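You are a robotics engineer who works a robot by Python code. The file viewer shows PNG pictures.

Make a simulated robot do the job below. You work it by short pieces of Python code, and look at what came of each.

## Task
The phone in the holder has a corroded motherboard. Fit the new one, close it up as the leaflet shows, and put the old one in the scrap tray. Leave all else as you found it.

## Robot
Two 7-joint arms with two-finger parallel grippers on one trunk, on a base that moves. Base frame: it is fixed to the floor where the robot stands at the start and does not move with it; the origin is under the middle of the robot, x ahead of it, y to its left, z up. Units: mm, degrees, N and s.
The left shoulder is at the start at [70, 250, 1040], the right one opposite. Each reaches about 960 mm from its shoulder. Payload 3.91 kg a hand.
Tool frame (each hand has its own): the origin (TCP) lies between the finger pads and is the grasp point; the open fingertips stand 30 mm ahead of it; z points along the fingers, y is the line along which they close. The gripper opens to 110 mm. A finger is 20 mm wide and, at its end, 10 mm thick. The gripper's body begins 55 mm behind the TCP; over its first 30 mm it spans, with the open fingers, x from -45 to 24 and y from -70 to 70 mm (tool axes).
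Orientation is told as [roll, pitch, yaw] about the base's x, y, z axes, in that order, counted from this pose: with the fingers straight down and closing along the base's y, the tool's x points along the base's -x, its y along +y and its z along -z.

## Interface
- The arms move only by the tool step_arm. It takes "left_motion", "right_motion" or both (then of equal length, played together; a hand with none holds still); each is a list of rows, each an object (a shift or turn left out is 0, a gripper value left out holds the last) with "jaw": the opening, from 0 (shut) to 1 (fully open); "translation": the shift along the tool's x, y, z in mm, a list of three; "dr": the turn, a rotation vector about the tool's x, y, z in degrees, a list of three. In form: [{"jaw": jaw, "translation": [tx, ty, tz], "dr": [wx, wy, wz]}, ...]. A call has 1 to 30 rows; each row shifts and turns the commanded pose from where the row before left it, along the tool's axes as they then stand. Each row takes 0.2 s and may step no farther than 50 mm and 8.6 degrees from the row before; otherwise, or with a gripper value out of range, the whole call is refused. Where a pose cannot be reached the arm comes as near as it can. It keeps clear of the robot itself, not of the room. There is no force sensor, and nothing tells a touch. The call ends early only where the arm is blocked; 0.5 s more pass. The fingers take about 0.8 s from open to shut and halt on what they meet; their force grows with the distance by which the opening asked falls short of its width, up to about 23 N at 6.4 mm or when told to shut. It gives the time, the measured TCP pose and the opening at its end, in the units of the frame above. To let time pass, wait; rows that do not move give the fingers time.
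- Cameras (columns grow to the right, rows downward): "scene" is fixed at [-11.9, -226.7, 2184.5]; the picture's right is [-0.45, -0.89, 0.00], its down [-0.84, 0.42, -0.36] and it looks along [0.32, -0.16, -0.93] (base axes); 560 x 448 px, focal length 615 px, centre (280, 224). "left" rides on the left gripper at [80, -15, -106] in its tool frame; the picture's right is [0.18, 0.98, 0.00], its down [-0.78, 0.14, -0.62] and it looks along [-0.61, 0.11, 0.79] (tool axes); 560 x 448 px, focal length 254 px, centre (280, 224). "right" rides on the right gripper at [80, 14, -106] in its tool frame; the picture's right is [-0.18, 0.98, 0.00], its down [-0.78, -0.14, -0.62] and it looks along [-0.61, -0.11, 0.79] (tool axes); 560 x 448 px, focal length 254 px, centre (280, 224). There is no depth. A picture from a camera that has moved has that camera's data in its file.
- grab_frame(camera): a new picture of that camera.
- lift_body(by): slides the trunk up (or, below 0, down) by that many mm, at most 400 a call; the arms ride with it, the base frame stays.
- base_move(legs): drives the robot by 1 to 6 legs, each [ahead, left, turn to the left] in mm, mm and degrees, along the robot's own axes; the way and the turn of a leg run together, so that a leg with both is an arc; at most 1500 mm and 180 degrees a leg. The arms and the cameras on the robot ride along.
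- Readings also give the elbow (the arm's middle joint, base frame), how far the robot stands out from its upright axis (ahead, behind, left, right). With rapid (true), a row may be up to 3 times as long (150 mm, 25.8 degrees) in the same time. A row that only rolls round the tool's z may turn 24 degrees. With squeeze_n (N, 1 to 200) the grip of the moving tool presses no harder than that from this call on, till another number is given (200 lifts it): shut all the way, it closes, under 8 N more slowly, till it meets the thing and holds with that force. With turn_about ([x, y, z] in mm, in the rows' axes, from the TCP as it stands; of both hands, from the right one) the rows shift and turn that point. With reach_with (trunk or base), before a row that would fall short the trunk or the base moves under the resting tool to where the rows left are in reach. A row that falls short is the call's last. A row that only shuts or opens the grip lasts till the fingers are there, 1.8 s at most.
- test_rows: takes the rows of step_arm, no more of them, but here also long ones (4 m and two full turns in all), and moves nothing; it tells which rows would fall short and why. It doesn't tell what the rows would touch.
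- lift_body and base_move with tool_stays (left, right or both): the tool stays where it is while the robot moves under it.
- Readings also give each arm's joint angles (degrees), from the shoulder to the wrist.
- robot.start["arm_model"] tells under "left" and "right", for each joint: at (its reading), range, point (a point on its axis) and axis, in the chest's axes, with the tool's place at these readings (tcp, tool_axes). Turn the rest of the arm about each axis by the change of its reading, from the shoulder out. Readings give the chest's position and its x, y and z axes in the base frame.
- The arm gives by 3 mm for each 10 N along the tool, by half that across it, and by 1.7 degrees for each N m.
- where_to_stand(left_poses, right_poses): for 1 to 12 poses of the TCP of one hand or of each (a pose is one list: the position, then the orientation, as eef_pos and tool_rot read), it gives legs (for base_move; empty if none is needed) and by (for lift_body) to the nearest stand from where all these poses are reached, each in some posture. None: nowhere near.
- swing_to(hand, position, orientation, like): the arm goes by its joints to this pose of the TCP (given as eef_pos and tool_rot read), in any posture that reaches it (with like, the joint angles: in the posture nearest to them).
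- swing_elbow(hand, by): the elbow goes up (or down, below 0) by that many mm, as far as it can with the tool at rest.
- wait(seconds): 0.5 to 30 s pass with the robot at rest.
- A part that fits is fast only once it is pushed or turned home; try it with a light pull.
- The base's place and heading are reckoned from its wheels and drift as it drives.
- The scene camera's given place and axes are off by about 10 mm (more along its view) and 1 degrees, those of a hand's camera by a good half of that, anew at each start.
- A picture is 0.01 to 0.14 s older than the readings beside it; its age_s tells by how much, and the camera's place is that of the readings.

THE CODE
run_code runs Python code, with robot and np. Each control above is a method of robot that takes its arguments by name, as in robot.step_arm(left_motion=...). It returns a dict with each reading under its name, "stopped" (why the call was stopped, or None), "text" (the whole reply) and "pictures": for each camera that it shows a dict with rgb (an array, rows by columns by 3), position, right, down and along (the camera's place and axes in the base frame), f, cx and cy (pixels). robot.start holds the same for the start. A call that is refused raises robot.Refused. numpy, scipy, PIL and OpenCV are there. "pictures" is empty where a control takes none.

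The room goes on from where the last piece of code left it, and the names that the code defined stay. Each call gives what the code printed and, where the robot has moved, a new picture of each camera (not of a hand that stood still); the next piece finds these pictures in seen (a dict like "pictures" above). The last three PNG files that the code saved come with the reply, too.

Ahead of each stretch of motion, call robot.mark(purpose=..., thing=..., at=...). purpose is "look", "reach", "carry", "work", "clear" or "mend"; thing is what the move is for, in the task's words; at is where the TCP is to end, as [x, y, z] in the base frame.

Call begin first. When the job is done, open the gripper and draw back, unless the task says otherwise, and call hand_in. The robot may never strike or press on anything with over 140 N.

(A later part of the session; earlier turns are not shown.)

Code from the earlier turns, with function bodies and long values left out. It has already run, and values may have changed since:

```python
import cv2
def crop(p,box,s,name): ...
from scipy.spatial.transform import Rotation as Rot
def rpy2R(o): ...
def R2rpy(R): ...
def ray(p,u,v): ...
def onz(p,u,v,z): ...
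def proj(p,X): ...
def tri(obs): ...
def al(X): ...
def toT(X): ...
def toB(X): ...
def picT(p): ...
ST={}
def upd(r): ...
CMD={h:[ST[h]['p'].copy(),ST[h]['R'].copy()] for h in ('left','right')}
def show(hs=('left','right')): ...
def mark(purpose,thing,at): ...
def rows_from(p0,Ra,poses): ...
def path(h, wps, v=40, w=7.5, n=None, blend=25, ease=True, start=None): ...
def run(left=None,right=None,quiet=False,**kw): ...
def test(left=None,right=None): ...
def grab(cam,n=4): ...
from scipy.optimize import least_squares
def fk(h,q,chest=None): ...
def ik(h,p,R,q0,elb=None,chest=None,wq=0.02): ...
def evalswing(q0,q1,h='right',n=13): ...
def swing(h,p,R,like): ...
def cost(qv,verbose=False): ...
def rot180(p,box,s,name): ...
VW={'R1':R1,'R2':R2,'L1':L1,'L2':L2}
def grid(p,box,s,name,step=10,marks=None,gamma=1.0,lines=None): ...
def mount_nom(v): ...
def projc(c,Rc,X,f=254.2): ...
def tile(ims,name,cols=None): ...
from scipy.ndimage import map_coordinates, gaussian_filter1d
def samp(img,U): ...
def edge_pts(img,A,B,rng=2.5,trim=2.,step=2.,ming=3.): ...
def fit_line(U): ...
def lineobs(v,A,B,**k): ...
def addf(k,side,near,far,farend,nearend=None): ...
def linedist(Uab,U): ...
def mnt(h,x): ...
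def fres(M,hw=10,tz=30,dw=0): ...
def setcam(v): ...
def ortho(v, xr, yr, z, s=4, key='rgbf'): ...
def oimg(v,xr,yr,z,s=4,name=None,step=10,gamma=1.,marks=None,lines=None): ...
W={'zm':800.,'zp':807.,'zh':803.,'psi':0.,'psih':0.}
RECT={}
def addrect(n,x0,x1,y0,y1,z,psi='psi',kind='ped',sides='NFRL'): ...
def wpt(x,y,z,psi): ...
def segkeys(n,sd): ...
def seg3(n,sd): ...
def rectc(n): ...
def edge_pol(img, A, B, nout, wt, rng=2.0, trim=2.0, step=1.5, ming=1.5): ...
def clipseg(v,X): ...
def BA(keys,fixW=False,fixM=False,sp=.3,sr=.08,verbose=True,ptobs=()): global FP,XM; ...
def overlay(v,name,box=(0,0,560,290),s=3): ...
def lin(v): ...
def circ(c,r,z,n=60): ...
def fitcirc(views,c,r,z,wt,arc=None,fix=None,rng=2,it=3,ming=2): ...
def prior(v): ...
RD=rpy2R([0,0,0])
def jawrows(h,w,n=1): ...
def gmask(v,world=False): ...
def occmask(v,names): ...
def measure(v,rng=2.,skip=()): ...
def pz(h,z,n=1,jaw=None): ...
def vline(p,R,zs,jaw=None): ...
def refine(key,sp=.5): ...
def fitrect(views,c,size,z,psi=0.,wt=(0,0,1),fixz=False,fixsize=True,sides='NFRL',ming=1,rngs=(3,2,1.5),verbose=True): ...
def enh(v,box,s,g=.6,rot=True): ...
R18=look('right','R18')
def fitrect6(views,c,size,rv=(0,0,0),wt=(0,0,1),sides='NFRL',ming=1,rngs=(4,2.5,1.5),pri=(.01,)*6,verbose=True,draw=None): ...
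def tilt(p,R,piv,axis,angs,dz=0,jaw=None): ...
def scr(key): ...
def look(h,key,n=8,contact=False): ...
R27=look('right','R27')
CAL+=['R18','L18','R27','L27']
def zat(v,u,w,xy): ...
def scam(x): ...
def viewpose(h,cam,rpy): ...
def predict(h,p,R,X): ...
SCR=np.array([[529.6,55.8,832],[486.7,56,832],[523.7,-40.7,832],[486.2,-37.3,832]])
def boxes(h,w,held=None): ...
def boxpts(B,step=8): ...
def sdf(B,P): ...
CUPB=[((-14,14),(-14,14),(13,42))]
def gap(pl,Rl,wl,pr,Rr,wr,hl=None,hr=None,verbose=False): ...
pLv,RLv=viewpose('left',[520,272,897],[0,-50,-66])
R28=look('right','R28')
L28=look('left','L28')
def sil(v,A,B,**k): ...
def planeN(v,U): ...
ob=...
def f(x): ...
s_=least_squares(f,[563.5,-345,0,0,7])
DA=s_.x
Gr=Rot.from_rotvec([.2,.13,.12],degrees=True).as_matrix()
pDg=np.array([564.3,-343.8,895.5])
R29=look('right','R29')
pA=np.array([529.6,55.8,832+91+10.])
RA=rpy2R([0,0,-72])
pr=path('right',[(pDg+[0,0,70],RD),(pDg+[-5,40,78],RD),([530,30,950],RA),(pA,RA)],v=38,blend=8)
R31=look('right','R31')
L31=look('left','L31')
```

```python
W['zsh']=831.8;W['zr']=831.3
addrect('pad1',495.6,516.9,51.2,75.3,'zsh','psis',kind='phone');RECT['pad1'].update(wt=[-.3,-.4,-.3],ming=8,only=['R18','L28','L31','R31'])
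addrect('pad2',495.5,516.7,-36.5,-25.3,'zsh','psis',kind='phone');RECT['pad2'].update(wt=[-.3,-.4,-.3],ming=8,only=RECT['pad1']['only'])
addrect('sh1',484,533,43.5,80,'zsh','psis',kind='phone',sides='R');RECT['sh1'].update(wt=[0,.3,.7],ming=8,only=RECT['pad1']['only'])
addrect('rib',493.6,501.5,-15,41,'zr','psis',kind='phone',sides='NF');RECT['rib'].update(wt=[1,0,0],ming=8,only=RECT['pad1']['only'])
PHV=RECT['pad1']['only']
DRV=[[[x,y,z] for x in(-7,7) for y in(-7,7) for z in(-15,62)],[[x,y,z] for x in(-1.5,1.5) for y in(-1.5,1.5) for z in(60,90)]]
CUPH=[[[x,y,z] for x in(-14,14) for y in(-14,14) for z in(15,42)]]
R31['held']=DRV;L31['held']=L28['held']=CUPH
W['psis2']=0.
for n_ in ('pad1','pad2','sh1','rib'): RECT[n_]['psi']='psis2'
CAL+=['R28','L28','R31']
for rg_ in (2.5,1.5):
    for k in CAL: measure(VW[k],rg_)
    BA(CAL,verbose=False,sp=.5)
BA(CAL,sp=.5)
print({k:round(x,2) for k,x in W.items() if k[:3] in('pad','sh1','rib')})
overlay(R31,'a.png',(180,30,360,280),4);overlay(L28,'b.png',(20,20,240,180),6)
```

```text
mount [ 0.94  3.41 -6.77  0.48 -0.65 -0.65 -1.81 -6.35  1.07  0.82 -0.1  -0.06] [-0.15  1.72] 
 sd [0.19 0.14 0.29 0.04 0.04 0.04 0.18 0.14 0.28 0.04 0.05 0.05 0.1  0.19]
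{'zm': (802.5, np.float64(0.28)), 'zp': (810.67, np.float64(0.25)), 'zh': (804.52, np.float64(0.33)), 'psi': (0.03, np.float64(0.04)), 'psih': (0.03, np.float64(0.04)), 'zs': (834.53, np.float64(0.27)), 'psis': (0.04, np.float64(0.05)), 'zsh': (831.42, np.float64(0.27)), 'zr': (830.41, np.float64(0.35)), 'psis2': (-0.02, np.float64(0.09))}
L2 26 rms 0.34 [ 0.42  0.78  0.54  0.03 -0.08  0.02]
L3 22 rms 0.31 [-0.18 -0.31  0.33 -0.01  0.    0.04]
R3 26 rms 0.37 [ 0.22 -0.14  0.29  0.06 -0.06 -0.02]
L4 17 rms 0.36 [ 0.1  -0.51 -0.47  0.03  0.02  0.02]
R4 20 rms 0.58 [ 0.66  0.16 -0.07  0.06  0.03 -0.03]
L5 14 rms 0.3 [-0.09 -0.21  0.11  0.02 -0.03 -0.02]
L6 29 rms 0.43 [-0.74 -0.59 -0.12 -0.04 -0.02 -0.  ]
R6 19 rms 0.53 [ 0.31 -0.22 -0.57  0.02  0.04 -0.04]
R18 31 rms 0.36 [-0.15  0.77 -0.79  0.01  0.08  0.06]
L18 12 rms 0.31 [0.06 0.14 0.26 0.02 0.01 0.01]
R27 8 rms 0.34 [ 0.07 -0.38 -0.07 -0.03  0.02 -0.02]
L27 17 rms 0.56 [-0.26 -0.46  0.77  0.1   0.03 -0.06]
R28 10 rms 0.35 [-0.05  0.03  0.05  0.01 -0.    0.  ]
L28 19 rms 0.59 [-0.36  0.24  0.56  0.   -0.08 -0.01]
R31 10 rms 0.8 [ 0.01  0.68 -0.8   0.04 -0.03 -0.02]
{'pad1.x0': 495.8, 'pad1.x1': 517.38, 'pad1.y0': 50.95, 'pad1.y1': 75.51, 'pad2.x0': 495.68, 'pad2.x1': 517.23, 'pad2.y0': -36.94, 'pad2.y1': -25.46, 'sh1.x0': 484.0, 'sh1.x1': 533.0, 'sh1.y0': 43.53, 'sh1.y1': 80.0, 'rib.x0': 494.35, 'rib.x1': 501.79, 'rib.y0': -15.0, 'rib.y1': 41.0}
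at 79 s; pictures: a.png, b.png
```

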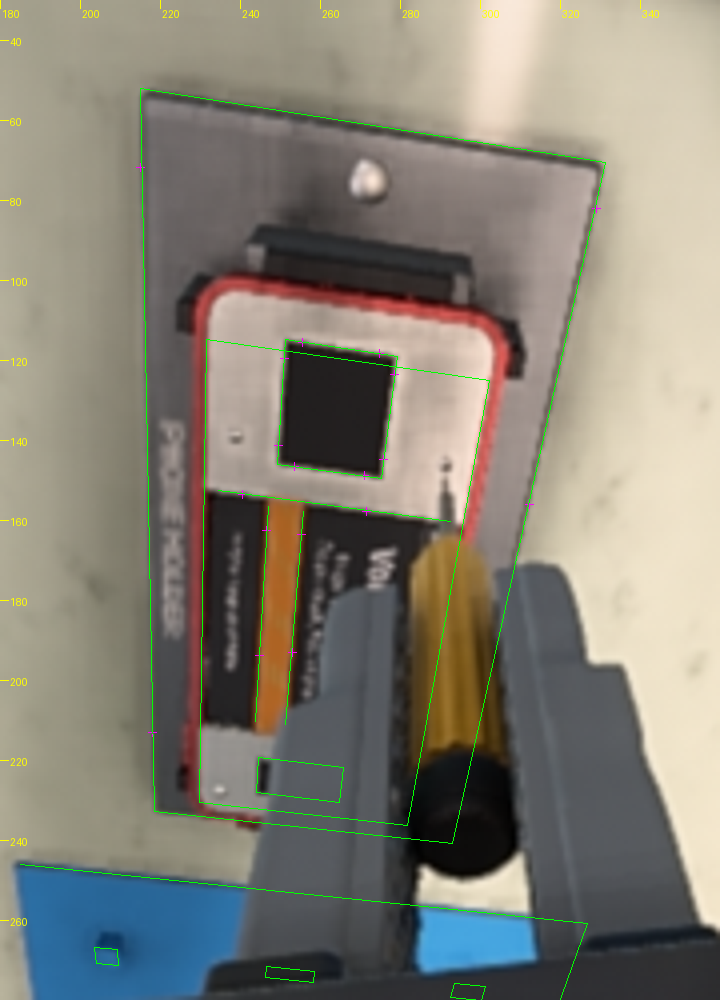

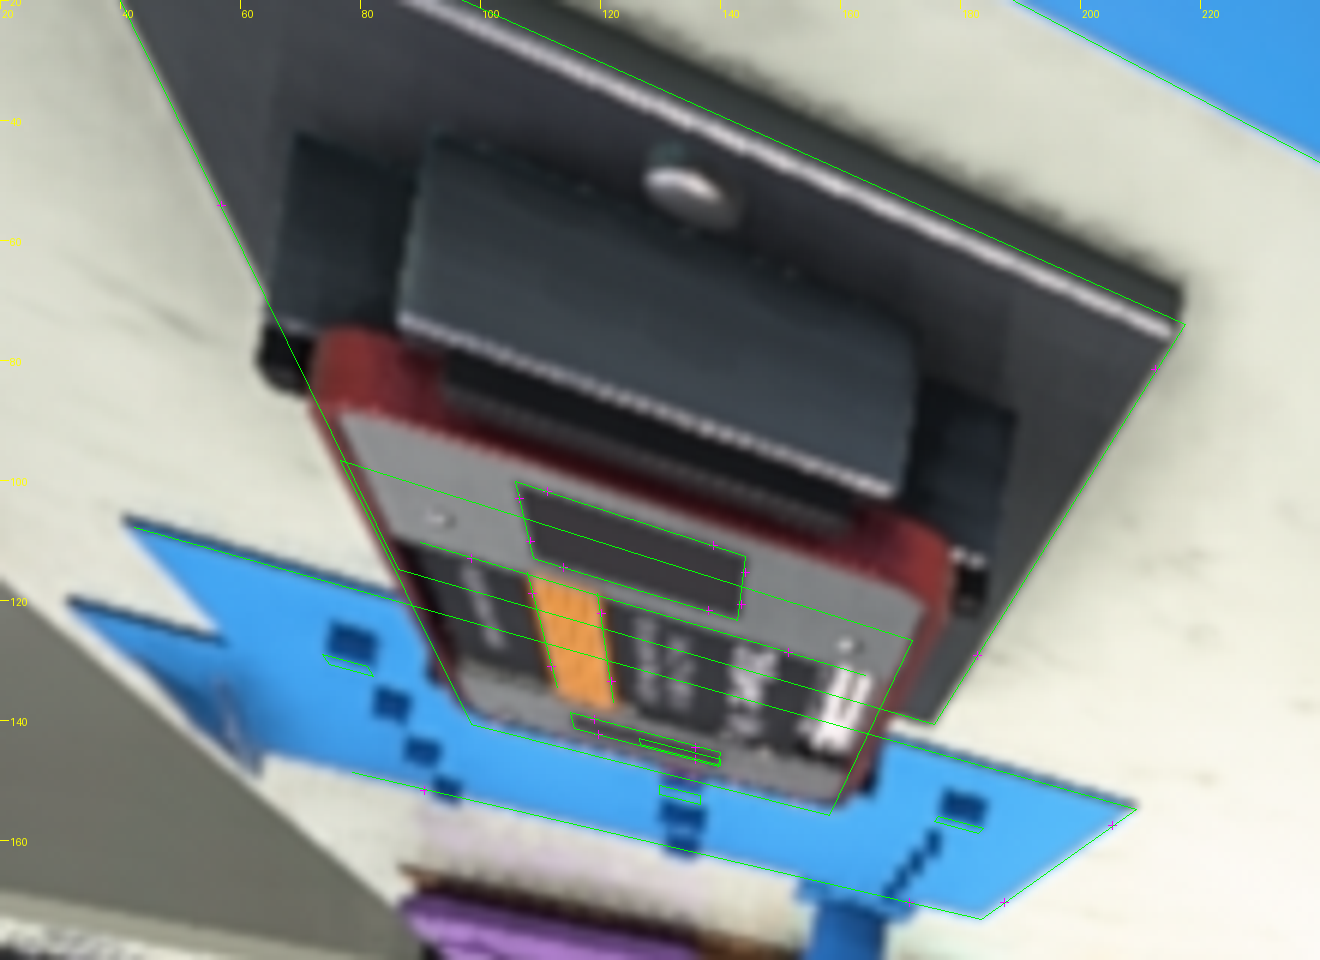

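```python
refine('L31')
ims=[]
for v in (R18,R31):
    for S_ in SCR: ims.append(oimg(v,(S_[0]-4,S_[0]+4),(S_[1]-4,S_[1]+4),831.8,45,step=2,gamma=1.6,marks=[S_]))
tile(ims,'a.png',4)
def shaft_center(v,A,B,half=4.,n=14,ref=None):
    # centre of a thin bar between image points A,B from its two edges (or from the difference to a reference)
    A=np.array(A,float);B=np.array(B,float);t=(B-A)/np.linalg.norm(B-A);nn=np.array([-t[1],t[0]]);oo=np.arange(-half,half+.01,.125);out=[]
    for s_ in np.linspace(0,1,n):
        u=A+s_*(B-A);U=(u+oo[:,None]*nn)[None];pr=samp(v['rgbf'],U)[0]
        g=np.linalg.norm(gaussian_filter1d(pr,3.,axis=0,order=1),axis=1);m=len(oo)//2
        i=np.argmax(g[:m-2]);j=m+2+np.argmax(g[m+2:]);out.append(np.r_[u+(oo[i]+oo[j])/2*nn,oo[j]-oo[i]])
    return np.array(out)
a=shaft_center(L31,(156.6,155),(153.7,176));print(a)
b=shaft_center(R31,(291.5,154),(291.7,160),n=7,half=3.5);print(b)
c=shaft_center(R31,(292.2,168),(292.8,174),n=5,half=13);print(c)
print(proj(R31,R31['H'][0]+np.array([[0,0,z] for z in (-14,0,30,60,80,90)])@R31['H'][1].T))
print(proj(L31,R31['H'][0]+np.array([[0,0,z] for z in (60,70,80,85,90,95)])@R31['H'][1].T))
```

```text
L31 21 rms 0.63 [-0.32  0.28  0.22 -0.02 -0.07  0.  ]
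[[156.48 154.98   4.  ]
 [156.32 156.61   4.12]
 [155.91 158.2    3.75]
 [155.62 159.8    3.88]
 [155.4  161.42   4.12]
 [154.93 163.     3.62]
 [154.77 164.62   3.75]
 [154.48 166.23   3.88]
 [153.95 167.8    3.  ]
 [154.84 169.57   5.25]
 [154.37 171.15   4.5 ]
 [154.02 172.75   4.75]
 [153.8  174.37   5.  ]
 [153.51 175.97   4.88]]
[[291.69 153.99   2.88]
 [291.78 154.99   3.5 ]
 [291.82 155.99   3.5 ]
 [291.85 156.99   3.5 ]
 [291.88 157.99   3.75]
 [291.92 158.99   3.75]
 [292.07 159.99   3.5 ]]
[[290.96 168.12  12.25]
 [292.35 169.5   16.  ]
 [291.69 171.08  17.88]
 [292.09 172.56  18.62]
 [293.11 173.97  21.12]]
[[296.34 235.9 ]
 [295.35 217.95]
 [293.71 188.17]
 [292.5  166.33]
 [291.86 154.74]
 [291.58 149.62]]
[[152.97 177.97]
 [155.15 165.07]
 [157.32 152.21]
 [158.4  145.79]
 [159.48 139.38]
 [160.56 132.98]]
at 79 s; pictures: a.png
```

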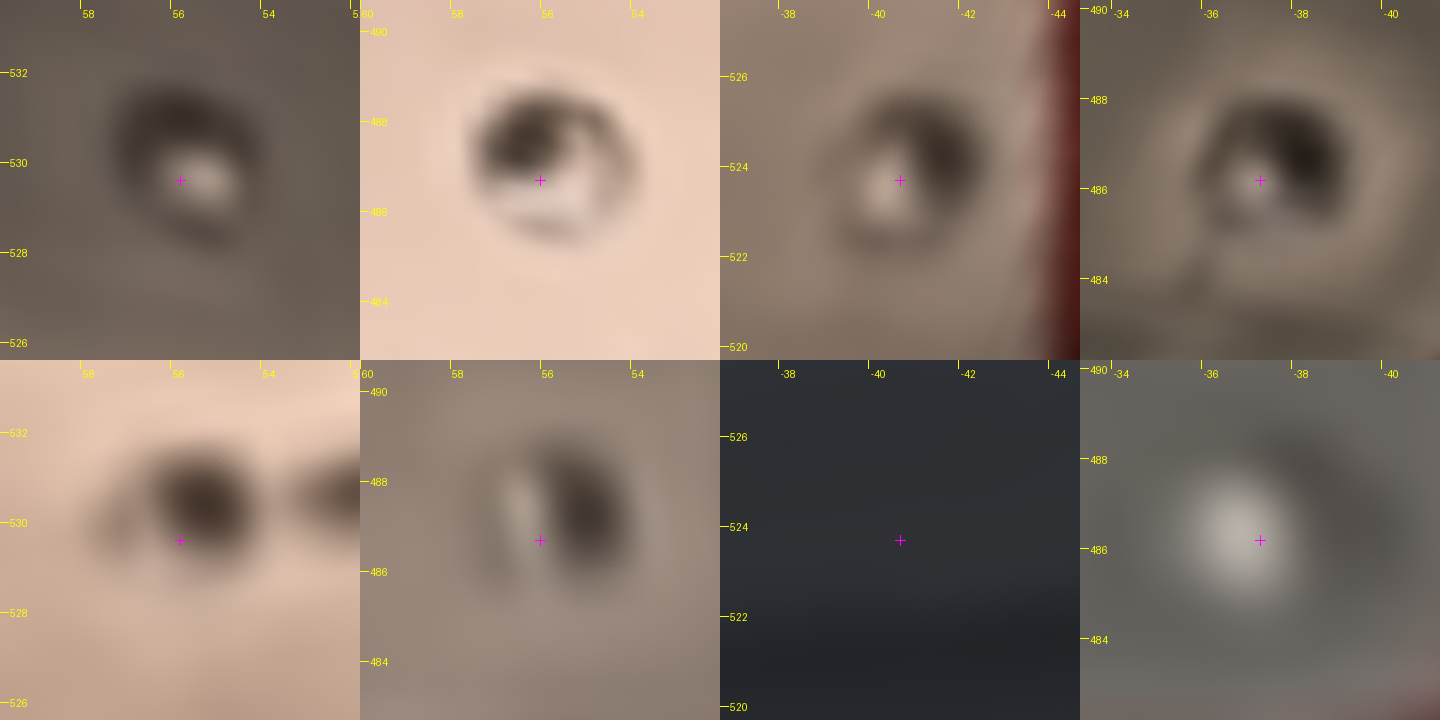

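```python
SCR=np.array([[529.9,55.6,832],[487.0,55.65,832],[523.85,-40.8,832],[486.55,-37.55,832]])
TIP=np.array([0.,0,90.5]);cnt=[31]
def both(contact=False,hl=None,hr=None,phone=True,n=8,verbose=False):
    cnt[0]+=1;out=[]
    for h,k,hd in (('left','L%d'%cnt[0],hl),('right','R%d'%cnt[0],hr)):
        v=look(h,k,n,contact=contact and h==contact);v['held']=hd or []
        if phone: PHV.append(k)
        for rg_ in (3,2,1.5): measure(v,rg_); BA([k],fixW=True,fixM=True,sp=.7,verbose=verbose and rg_==1.5) if len(v['obs']) else None
        out.append(v)
    return out
def tipw(v): return v['H'][0]+v['H'][1]@TIP
def showtip(L,R,S_,name='a.png',hw=22):
    ims=[]
    for v in (L,R):
        u=proj(v,S_);b=(int(u[0]-hw),int(u[1]-hw+6),int(u[0]+hw),int(u[1]+hw+6))
        ims.append(grid(v,b,800/(2*hw),None,5,gamma=.9,marks=[u,proj(v,tipw(R)),proj(v,R['H'][0]+R['H'][1]@(TIP-[0,0,12]))]))
    tile(ims,name)
print(tipw(R31))
pA=np.array([530.0,55.3,926.5])
run(right=vline(pA,RA,[930,927.5,926.5]))
L,R=both(hl=CUPH,hr=DRV);print('tip',tipw(R),R['H'][0]-CMD['right'][0]);showtip(L,R,SCR[0])
```

```text
[529.86  56.56 840.49]
right p [529.2   55.21 926.5 ] rpy [  0.1   0.1 -72.1] w 12.8 err [-0.8  -0.09  0.  ] [ 0.13 -0.06 -0.1 ] q [ 79.  12. -87.  95.  79. -91. 155.] e [ 459. -312. 1116.]
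chest [   7.4     6.39 1190.4 ] t 79.6
tip [530.25  55.02 835.11] [ 0.13 -0.39 -0.89]
at 80 s; pictures: scene, right, a.png
```

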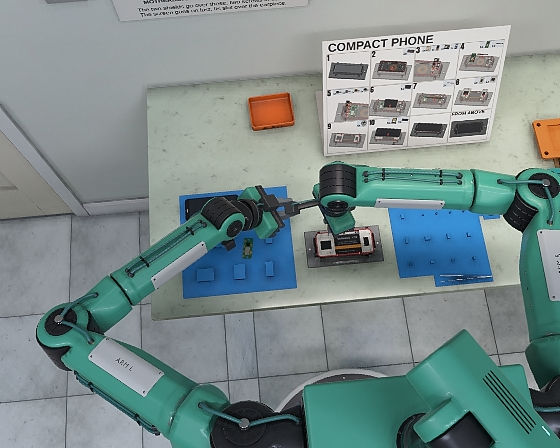

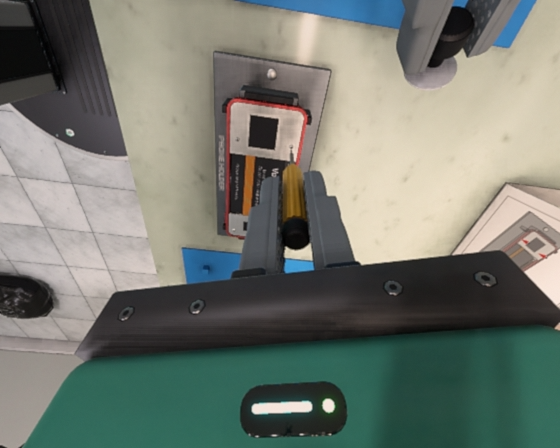

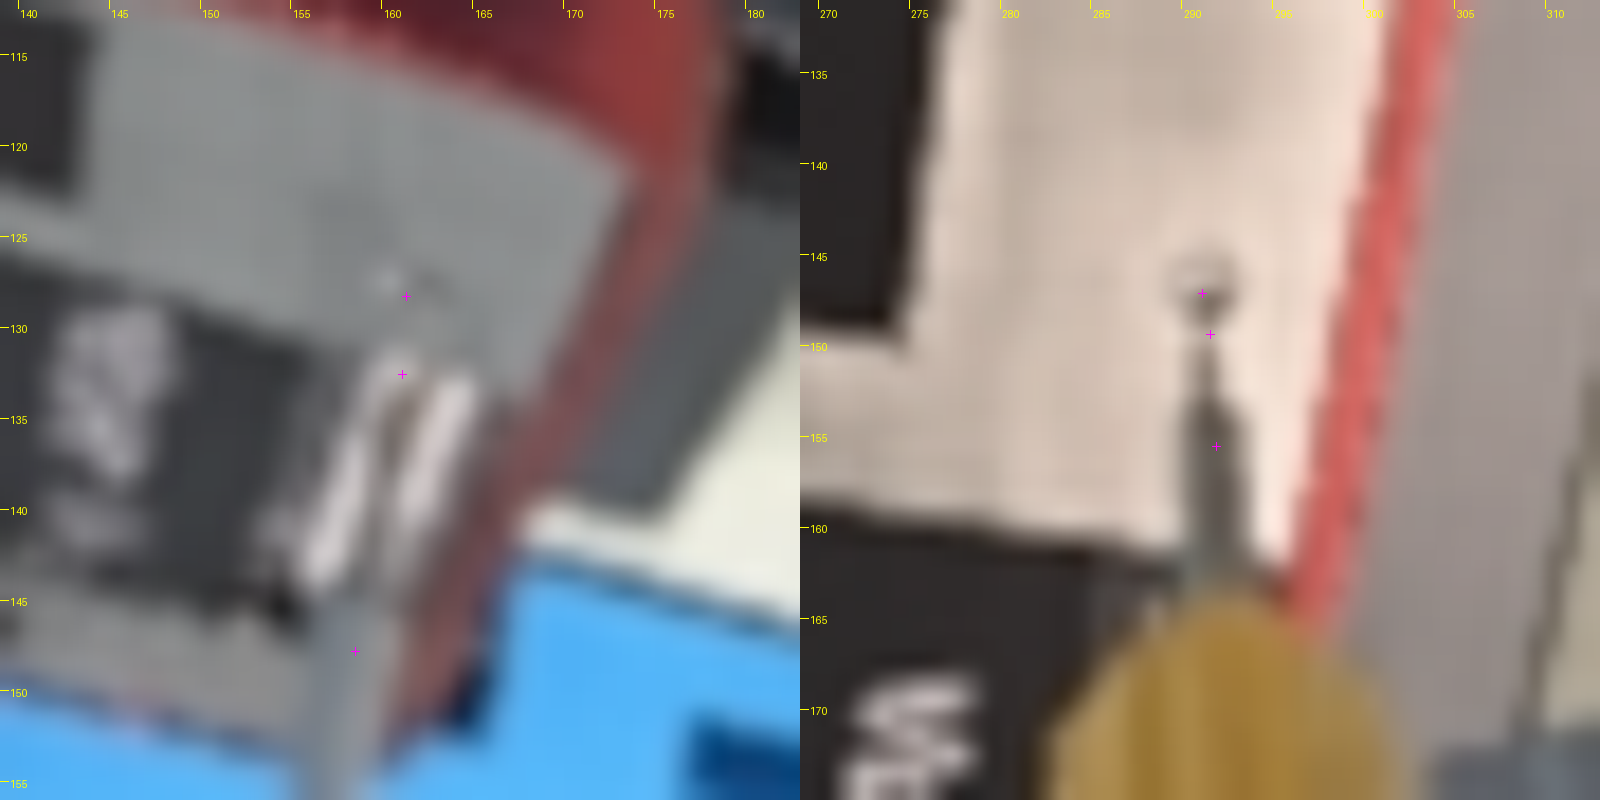

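```python
TIP=np.array([0.,-.2,90.5])
pA=np.array([529.95,55.8,921.3])
mark('work','screw of the left shield',pA)
run(right=vline(pA,RA,[925,923.3,922,921.3]))
L,R=both(contact='right',hl=CUPH,hr=DRV);print('tip',tipw(R),R['H'][0]-CMD['right'][0]);showtip(L,R,SCR[0])
```

```text
right p [529.94  54.42 922.5 ] rpy [  0.    0.1 -72.1] w 12.8 err [-0.01 -1.38  1.2 ] [ 0.1   0.03 -0.1 ] q [ 78.  12. -88.  95.  78. -91. 155.] e [ 457. -309. 1112.]
chest [   5.45    3.93 1192.9 ] t 80.5
tip [530.21  55.51 831.1 ] [ 0.46 -0.36  0.3 ]
at 81 s; pictures: scene, right, a.png
```

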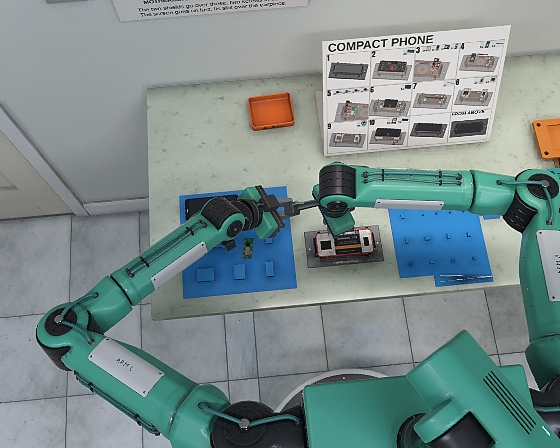

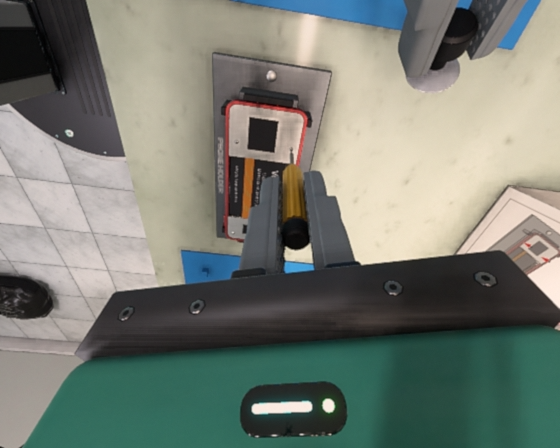

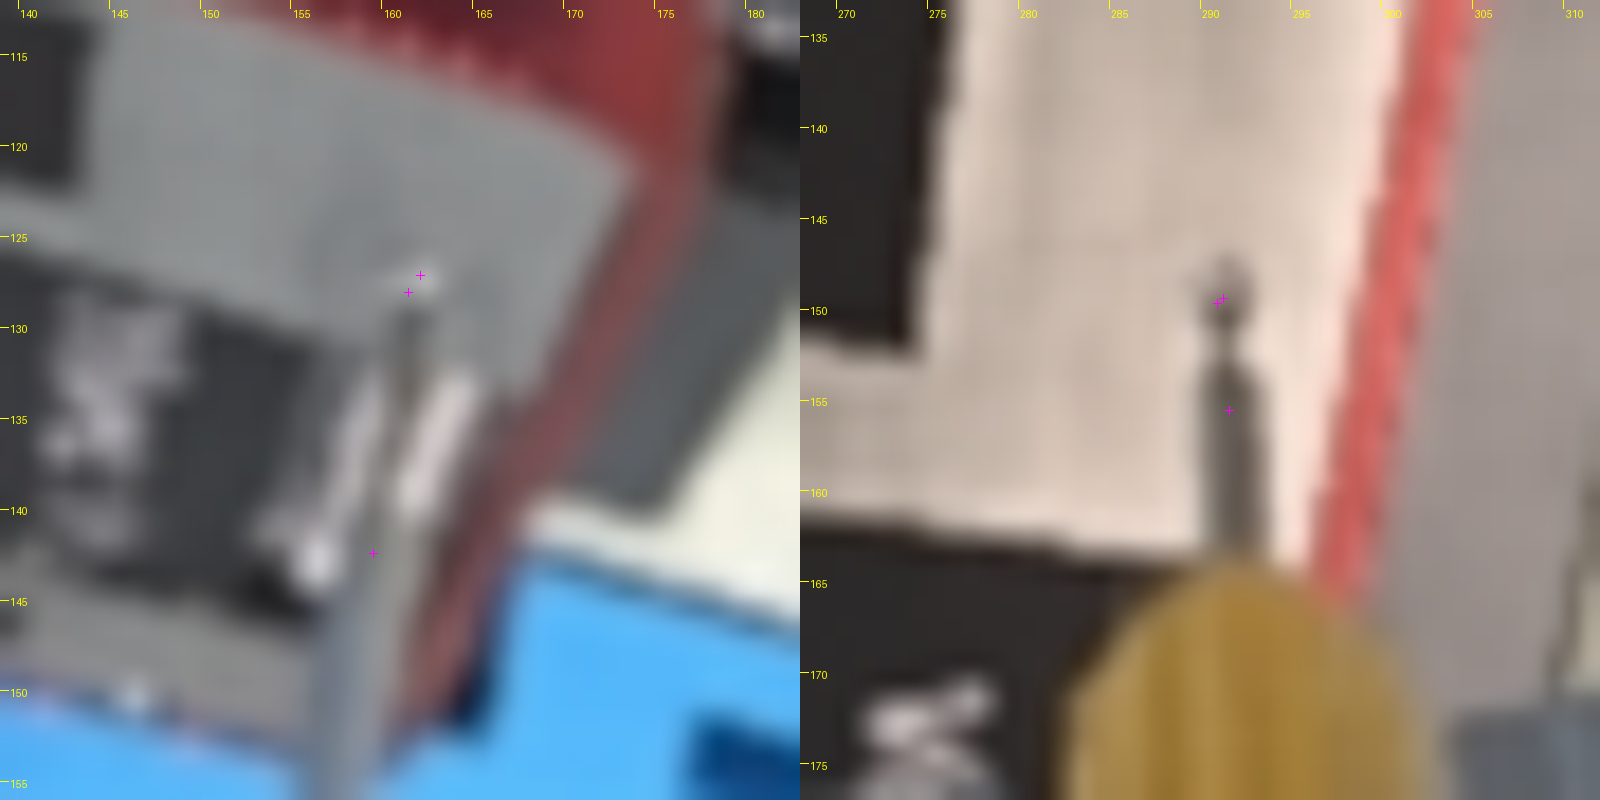

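```python
def roll(h,a0,a1,p=None,step=23.5,dz=0):
    p=CMD[h][0] if p is None else p;n=int(np.ceil(abs(a1-a0)/step))
    return [(p+[0,0,dz*(i+1)/n],rpy2R([0,0,a0+(a1-a0)*(i+1)/n]),None) for i in range(n)]
pA[2]=920.9
run(right=[(pA.copy(),RA,None)]+roll('right',-72,18,pA))
L,R=both(contact='right',hl=CUPH,hr=DRV);print('tip',tipw(R),R['H'][0]-CMD['right'][0]);showtip(L,R,SCR[0])
```

```text
right p [530.91  56.08 921.6 ] rpy [-0.   0.2 17.7] w 12.8 err [0.96 0.28 0.7 ] [-0.06  0.19 -0.3 ] q [ 82.  12. -92.  95.  82. -87.  66.] e [ 462. -308. 1138.]
chest [   5.64    5.39 1188.8 ] t 81.9
tip [530.31  55.84 831.28] [0.4  0.25 0.88]
at 82 s; pictures: scene, right, a.png
```

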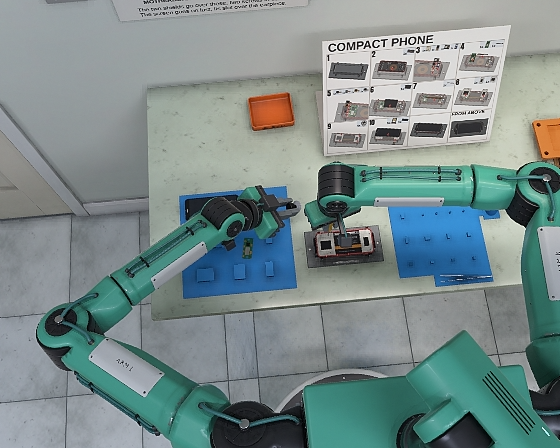

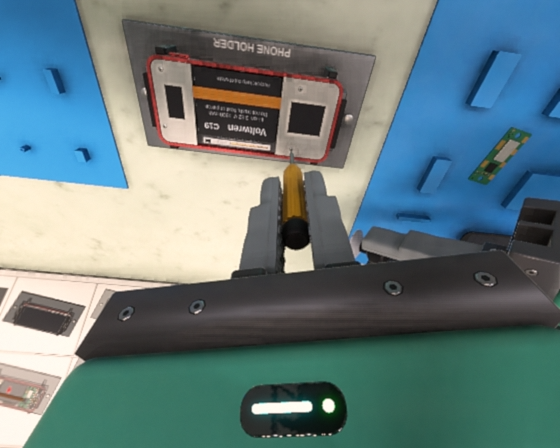

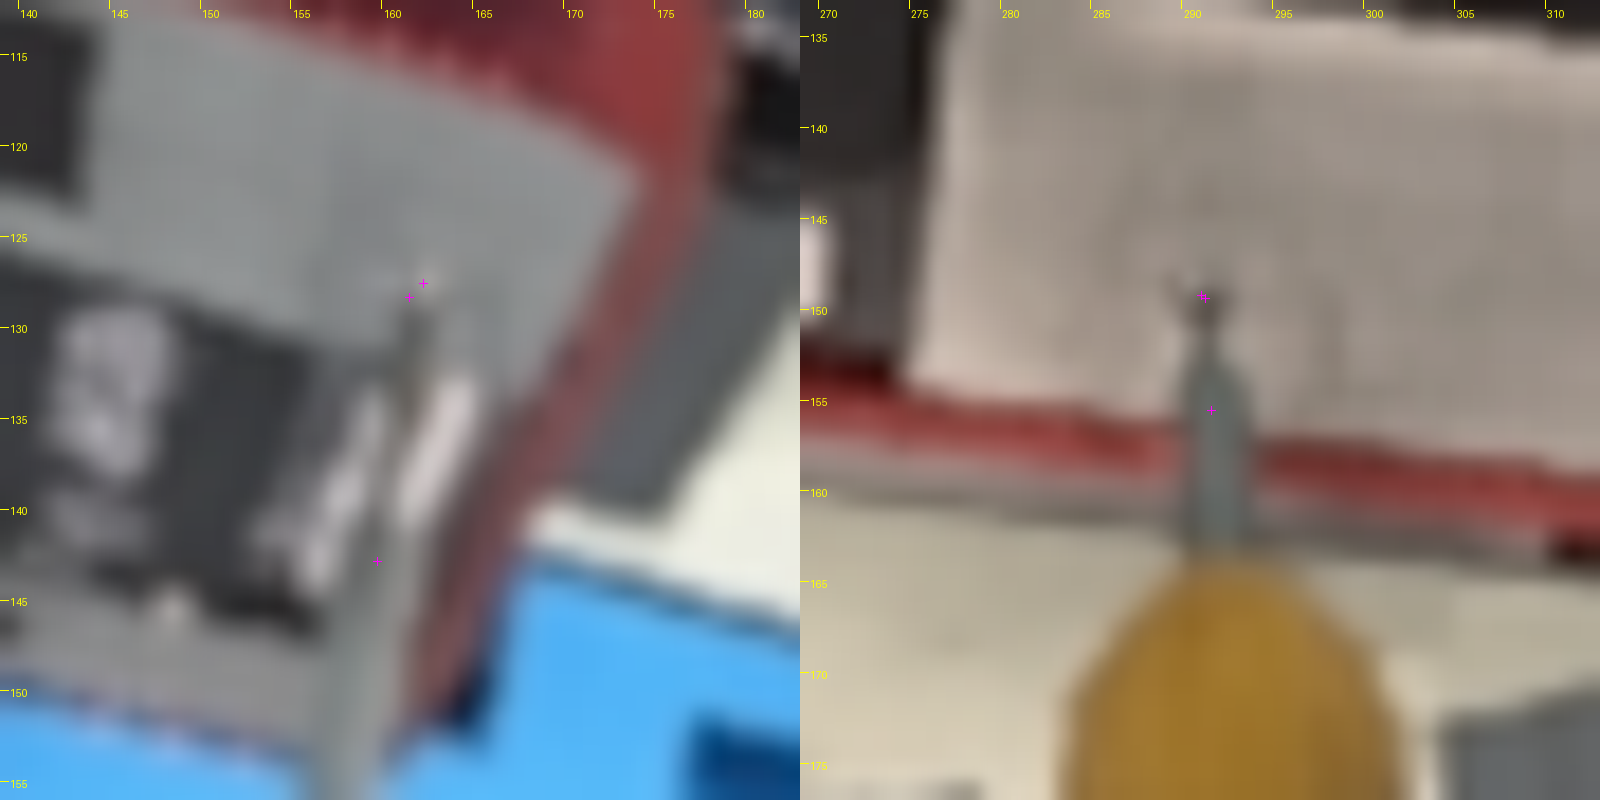

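```python
LA0=L
run(right=roll('right',18,246,pA))
L,R=both(contact='right',hl=CUPH,hr=DRV);print('tip',tipw(R),R['H'][0]-CMD['right'][0]);showtip(L,R,SCR[0])
def shift_between(v1,v2,box,rngs=None):
    x0,y0,x1,y1=box;g=lambda v:cv2.GaussianBlur(v['rgbf'].mean(2),(0,0),.7)
    A=g(v1)[y0:y1,x0:x1];B=g(v2);uu,vv=np.meshgrid(np.arange(x0,x1)+.5,np.arange(y0,y1)+.5)
    def f(d):
        b=samp(B,np.stack([uu+d[0],vv+d[1]],-1));b=map_coordinates(B,[vv+d[1]-.5,uu+d[0]-.5],order=3);return ((b-b.mean())/b.std()-(A-A.mean())/A.std()).ravel()
    return least_squares(f,[0.,0.],diff_step=None,x_scale=1.,jac='3-point').x
```

```text
right p [530.96  56.21 921.7 ] rpy [   0.    -0.2 -113.8] w 12.8 err [1.01 0.41 0.8 ] [-0.18  0.08  0.2 ] q [  88.   11.  -98.   95.   87.  -82. -162.] e [ 467. -305. 1172.]
chest [   5.76    6.19 1191.3 ] t 84.4
tip [530.39  56.07 831.33] [0.75 0.6  0.93]
at 84 s; pictures: scene, right, a.png
```

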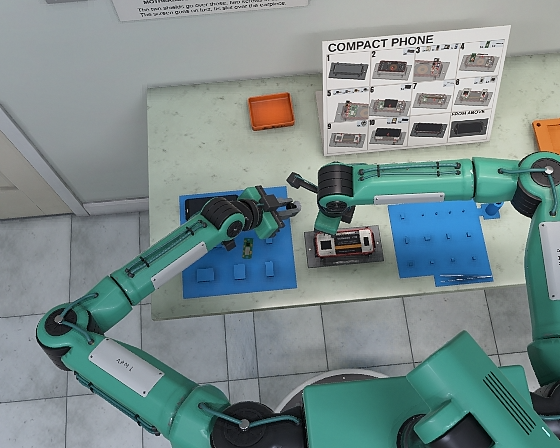

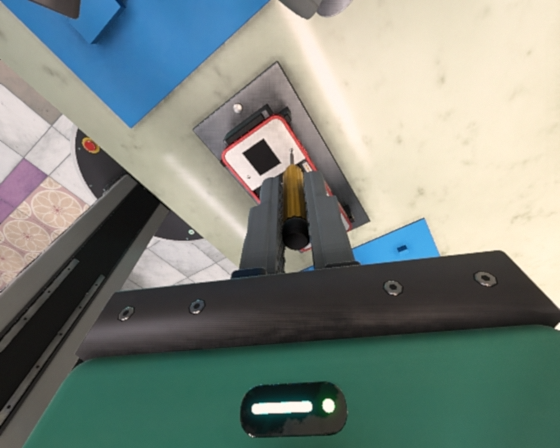

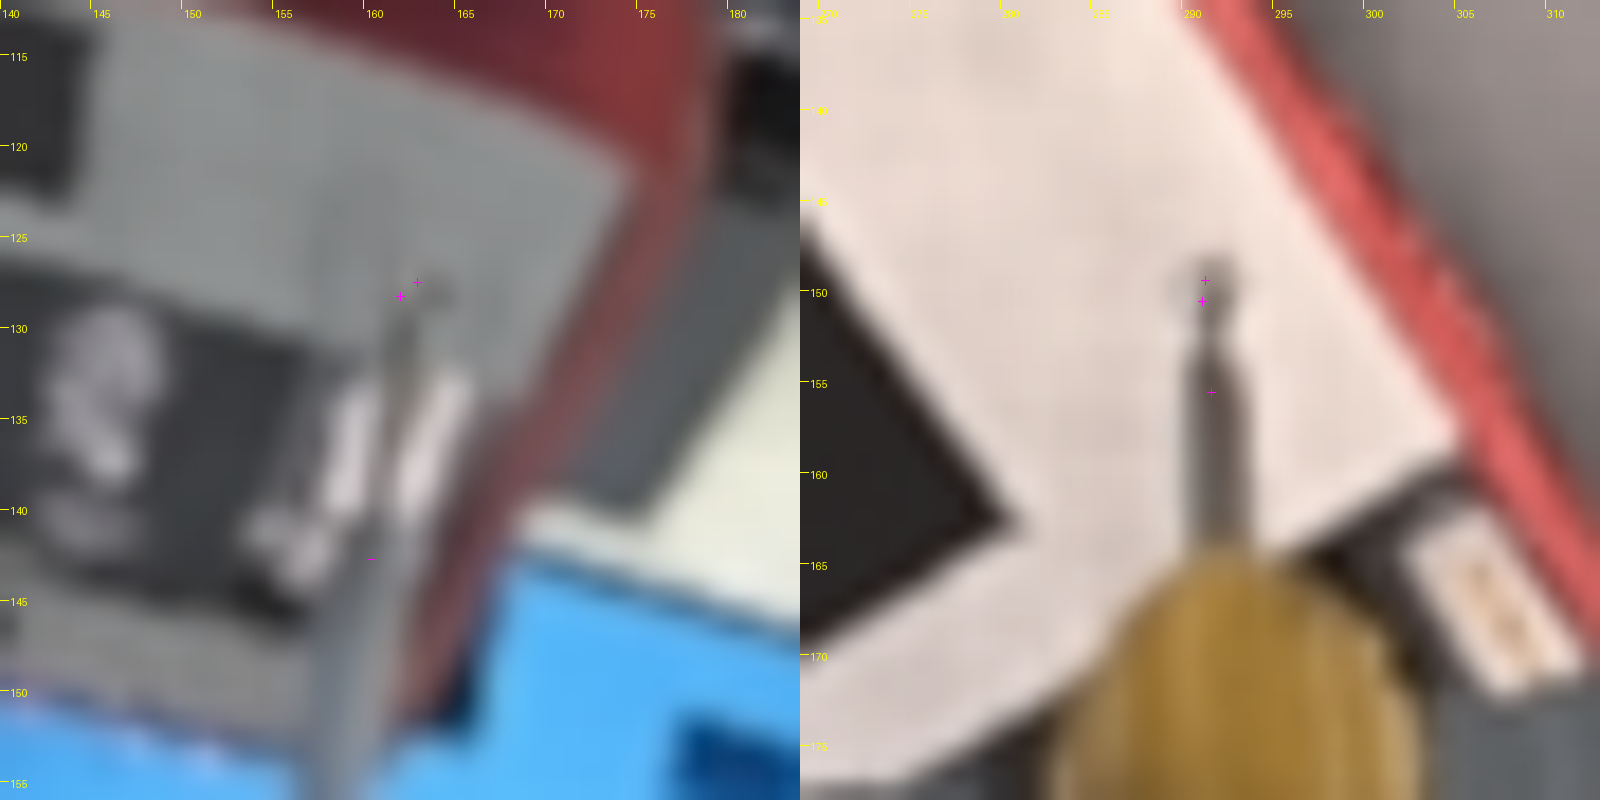

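```python
RB=CMD['right'][1]
run(right=vline(pA,RB,[923,926.5]))
L,R=both(hl=CUPH,hr=DRV,n=16);print('tip',tipw(R),R['H'][0]-CMD['right'][0]);showtip(L,R,SCR[0])
tile([grid(v,(int(proj(v,SCR[0])[0])-12,116,int(proj(v,SCR[0])[0])+12,140),30,None,5) for v in (L31,L)],'b.png')
```

```text
right p [529.99  55.95 924.9 ] rpy [   0.2   -0.1 -114.1] w 12.8 err [ 0.04  0.15 -1.6 ] [-0.17 -0.14 -0.1 ] q [  88.   12.  -98.   95.   87.  -82. -162.] e [ 467. -306. 1173.]
chest [   6.14    5.48 1190.4 ] t 85.1
tip [530.71  56.03 834.09] [ 0.72  0.4  -1.91]
at 85 s; pictures: scene, right, a.png, b.png
```

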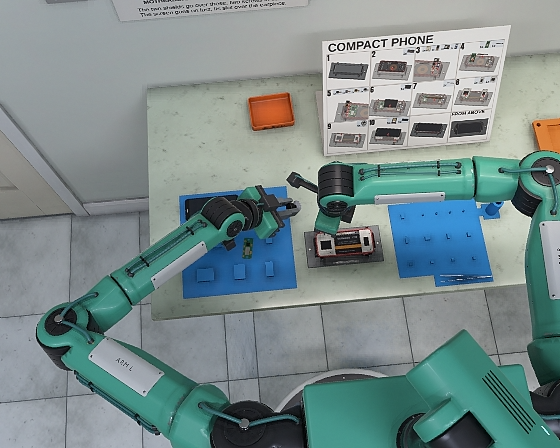

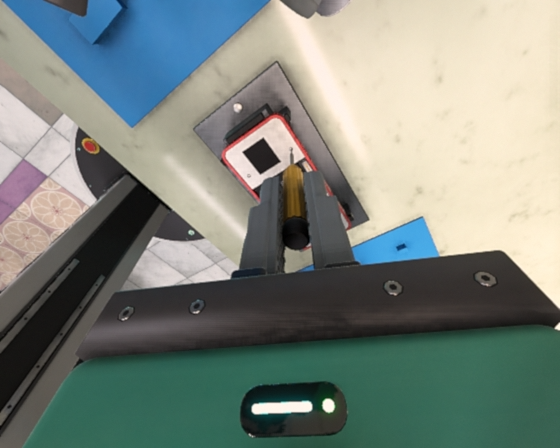

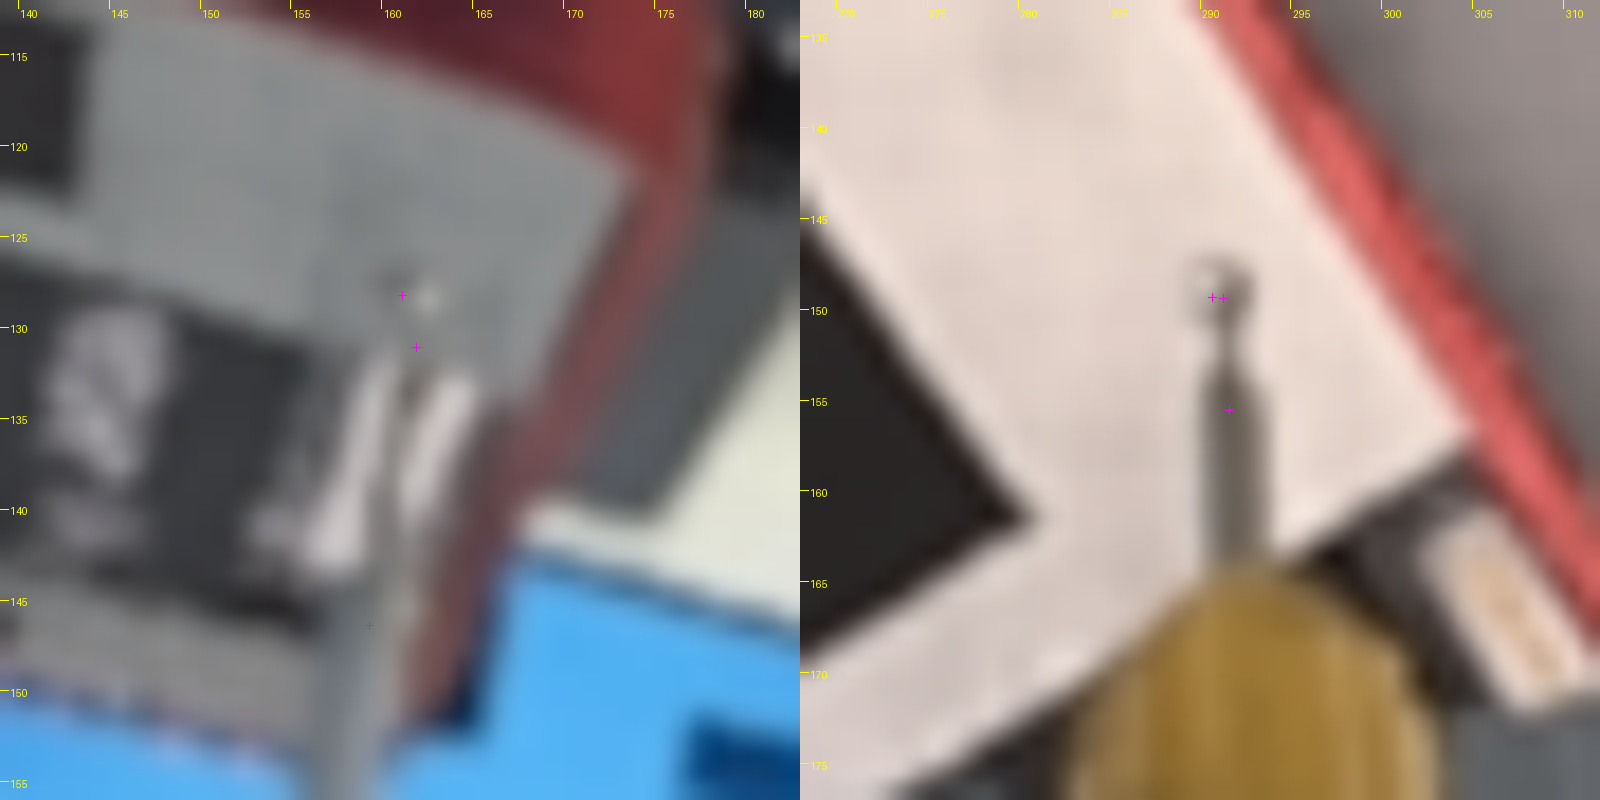

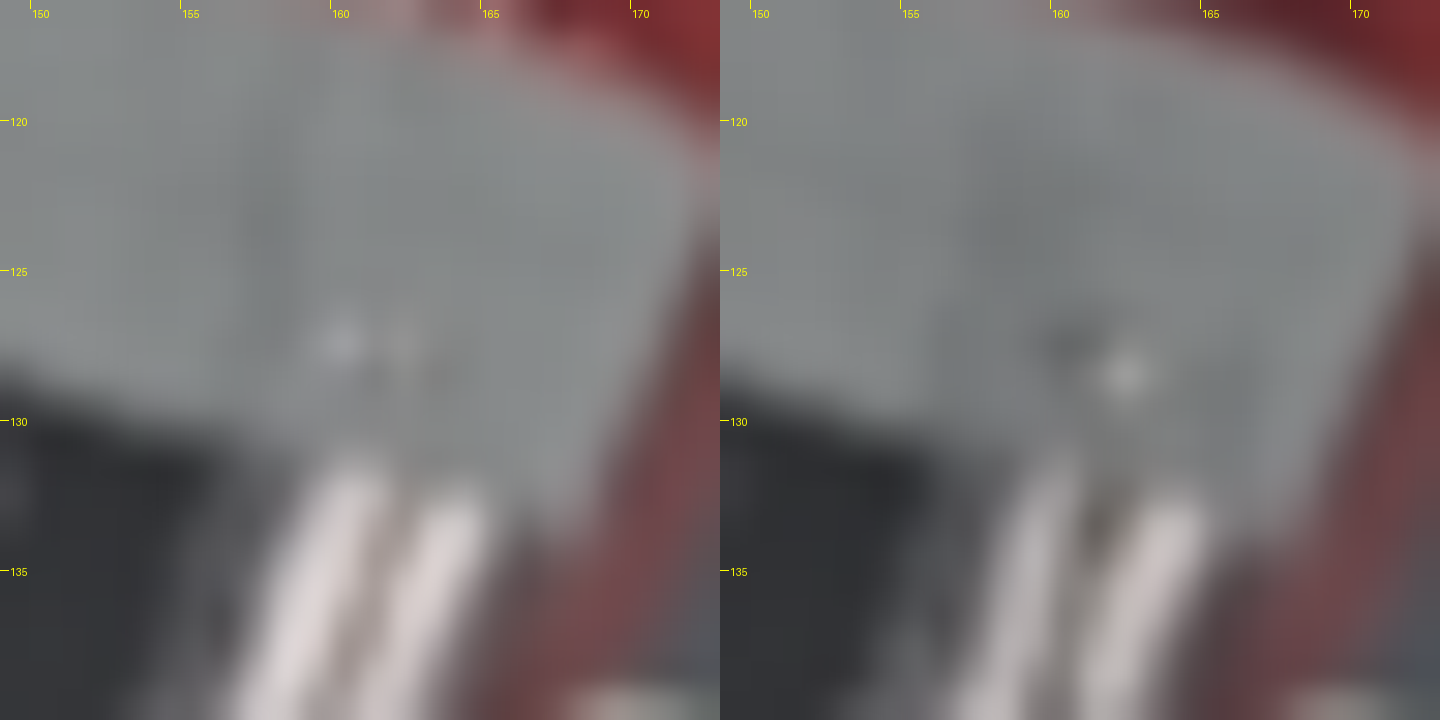

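```python
def stroke(p,zpress,zhov,a0,a1,cur):
    # roll back in the air from yaw cur to a0, press, then roll to a1
    ph=np.array([p[0],p[1],zhov]);pp=np.array([p[0],p[1],zpress]);Ra=rpy2R([0,0,a0]);rows=[]
    if abs(CMD['right'][0][2]-zhov)>.01: rows+=[(ph,CMD['right'][1],None)]
    elif np.linalg.norm(CMD['right'][0]-ph)>.01: rows+=[(ph,CMD['right'][1],None)]
    if abs(cur-a0)>1: rows+=roll('right',cur,a0,ph)
    rows+=vline(p,Ra,[(zhov+zpress)/2,zpress+1,zpress])
    run(right=rows,quiet=True)
    run(right=roll('right',a0,a1,pp),quiet=True)
def tipstate(S_,draw=True):
    L,R=both(contact='right',hl=CUPH,hr=DRV);print('tip',tipw(R),'err',R['H'][0]-CMD['right'][0],'q7',ST['right']['q'][6])
    if draw: showtip(L,R,S_)
    return L,R
pA=np.array([529.5,55.4,0])
stroke(pA,920.9,926.5,-80,246,246)
L,R=tipstate(SCR[0])
```

```text
tip [530.11  55.49 832.15] err [0.56 0.34 1.75] q7 -161.8
at 92 s; pictures: scene, a.png
```

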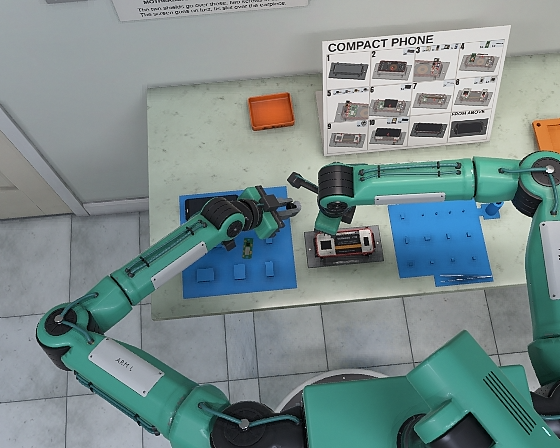

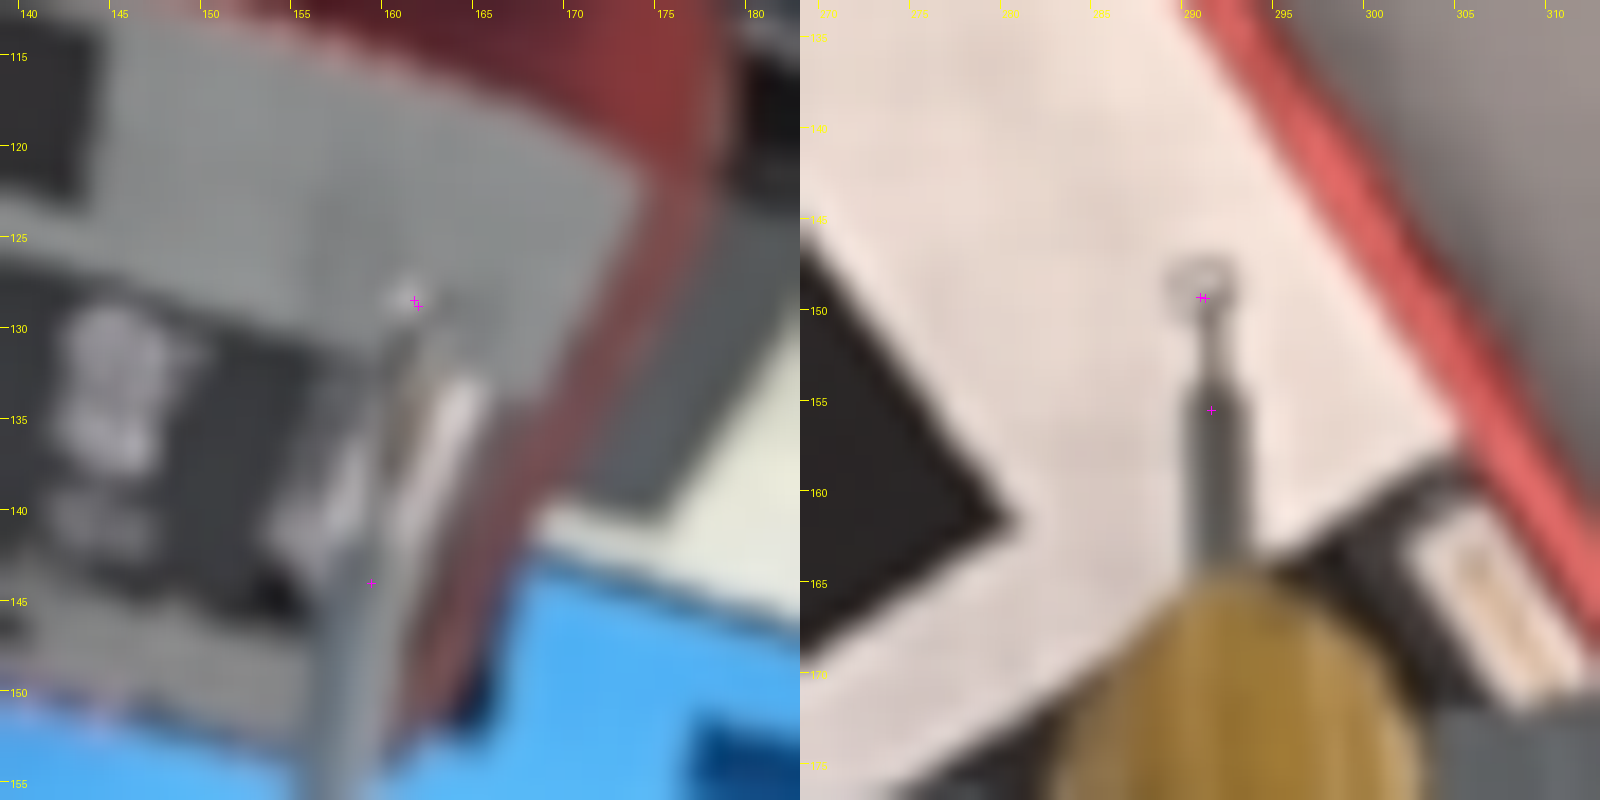

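```python
LA2,RA2=L,R
run(right=vline(pA,RB,[923.5,926,929]))
L,R=both(hl=CUPH,hr=DRV,n=16);print('tip',tipw(R),R['H'][0]-CMD['right'][0]);showtip(L,R,SCR[0])
```

```text
right p [529.55  55.99 928.1 ] rpy [   0.1   -0.3 -114.1] w 12.8 err [ 0.05  0.59 -0.9 ] [-0.31  0.03 -0.1 ] q [  88.   12.  -98.   95.   87.  -82. -162.] e [ 466. -306. 1175.]
chest [   6.92    4.28 1193.1 ] t 92.9
tip [529.58  55.52 836.79] [ 0.27  0.43 -1.72]
at 93 s; pictures: scene, right, a.png
```

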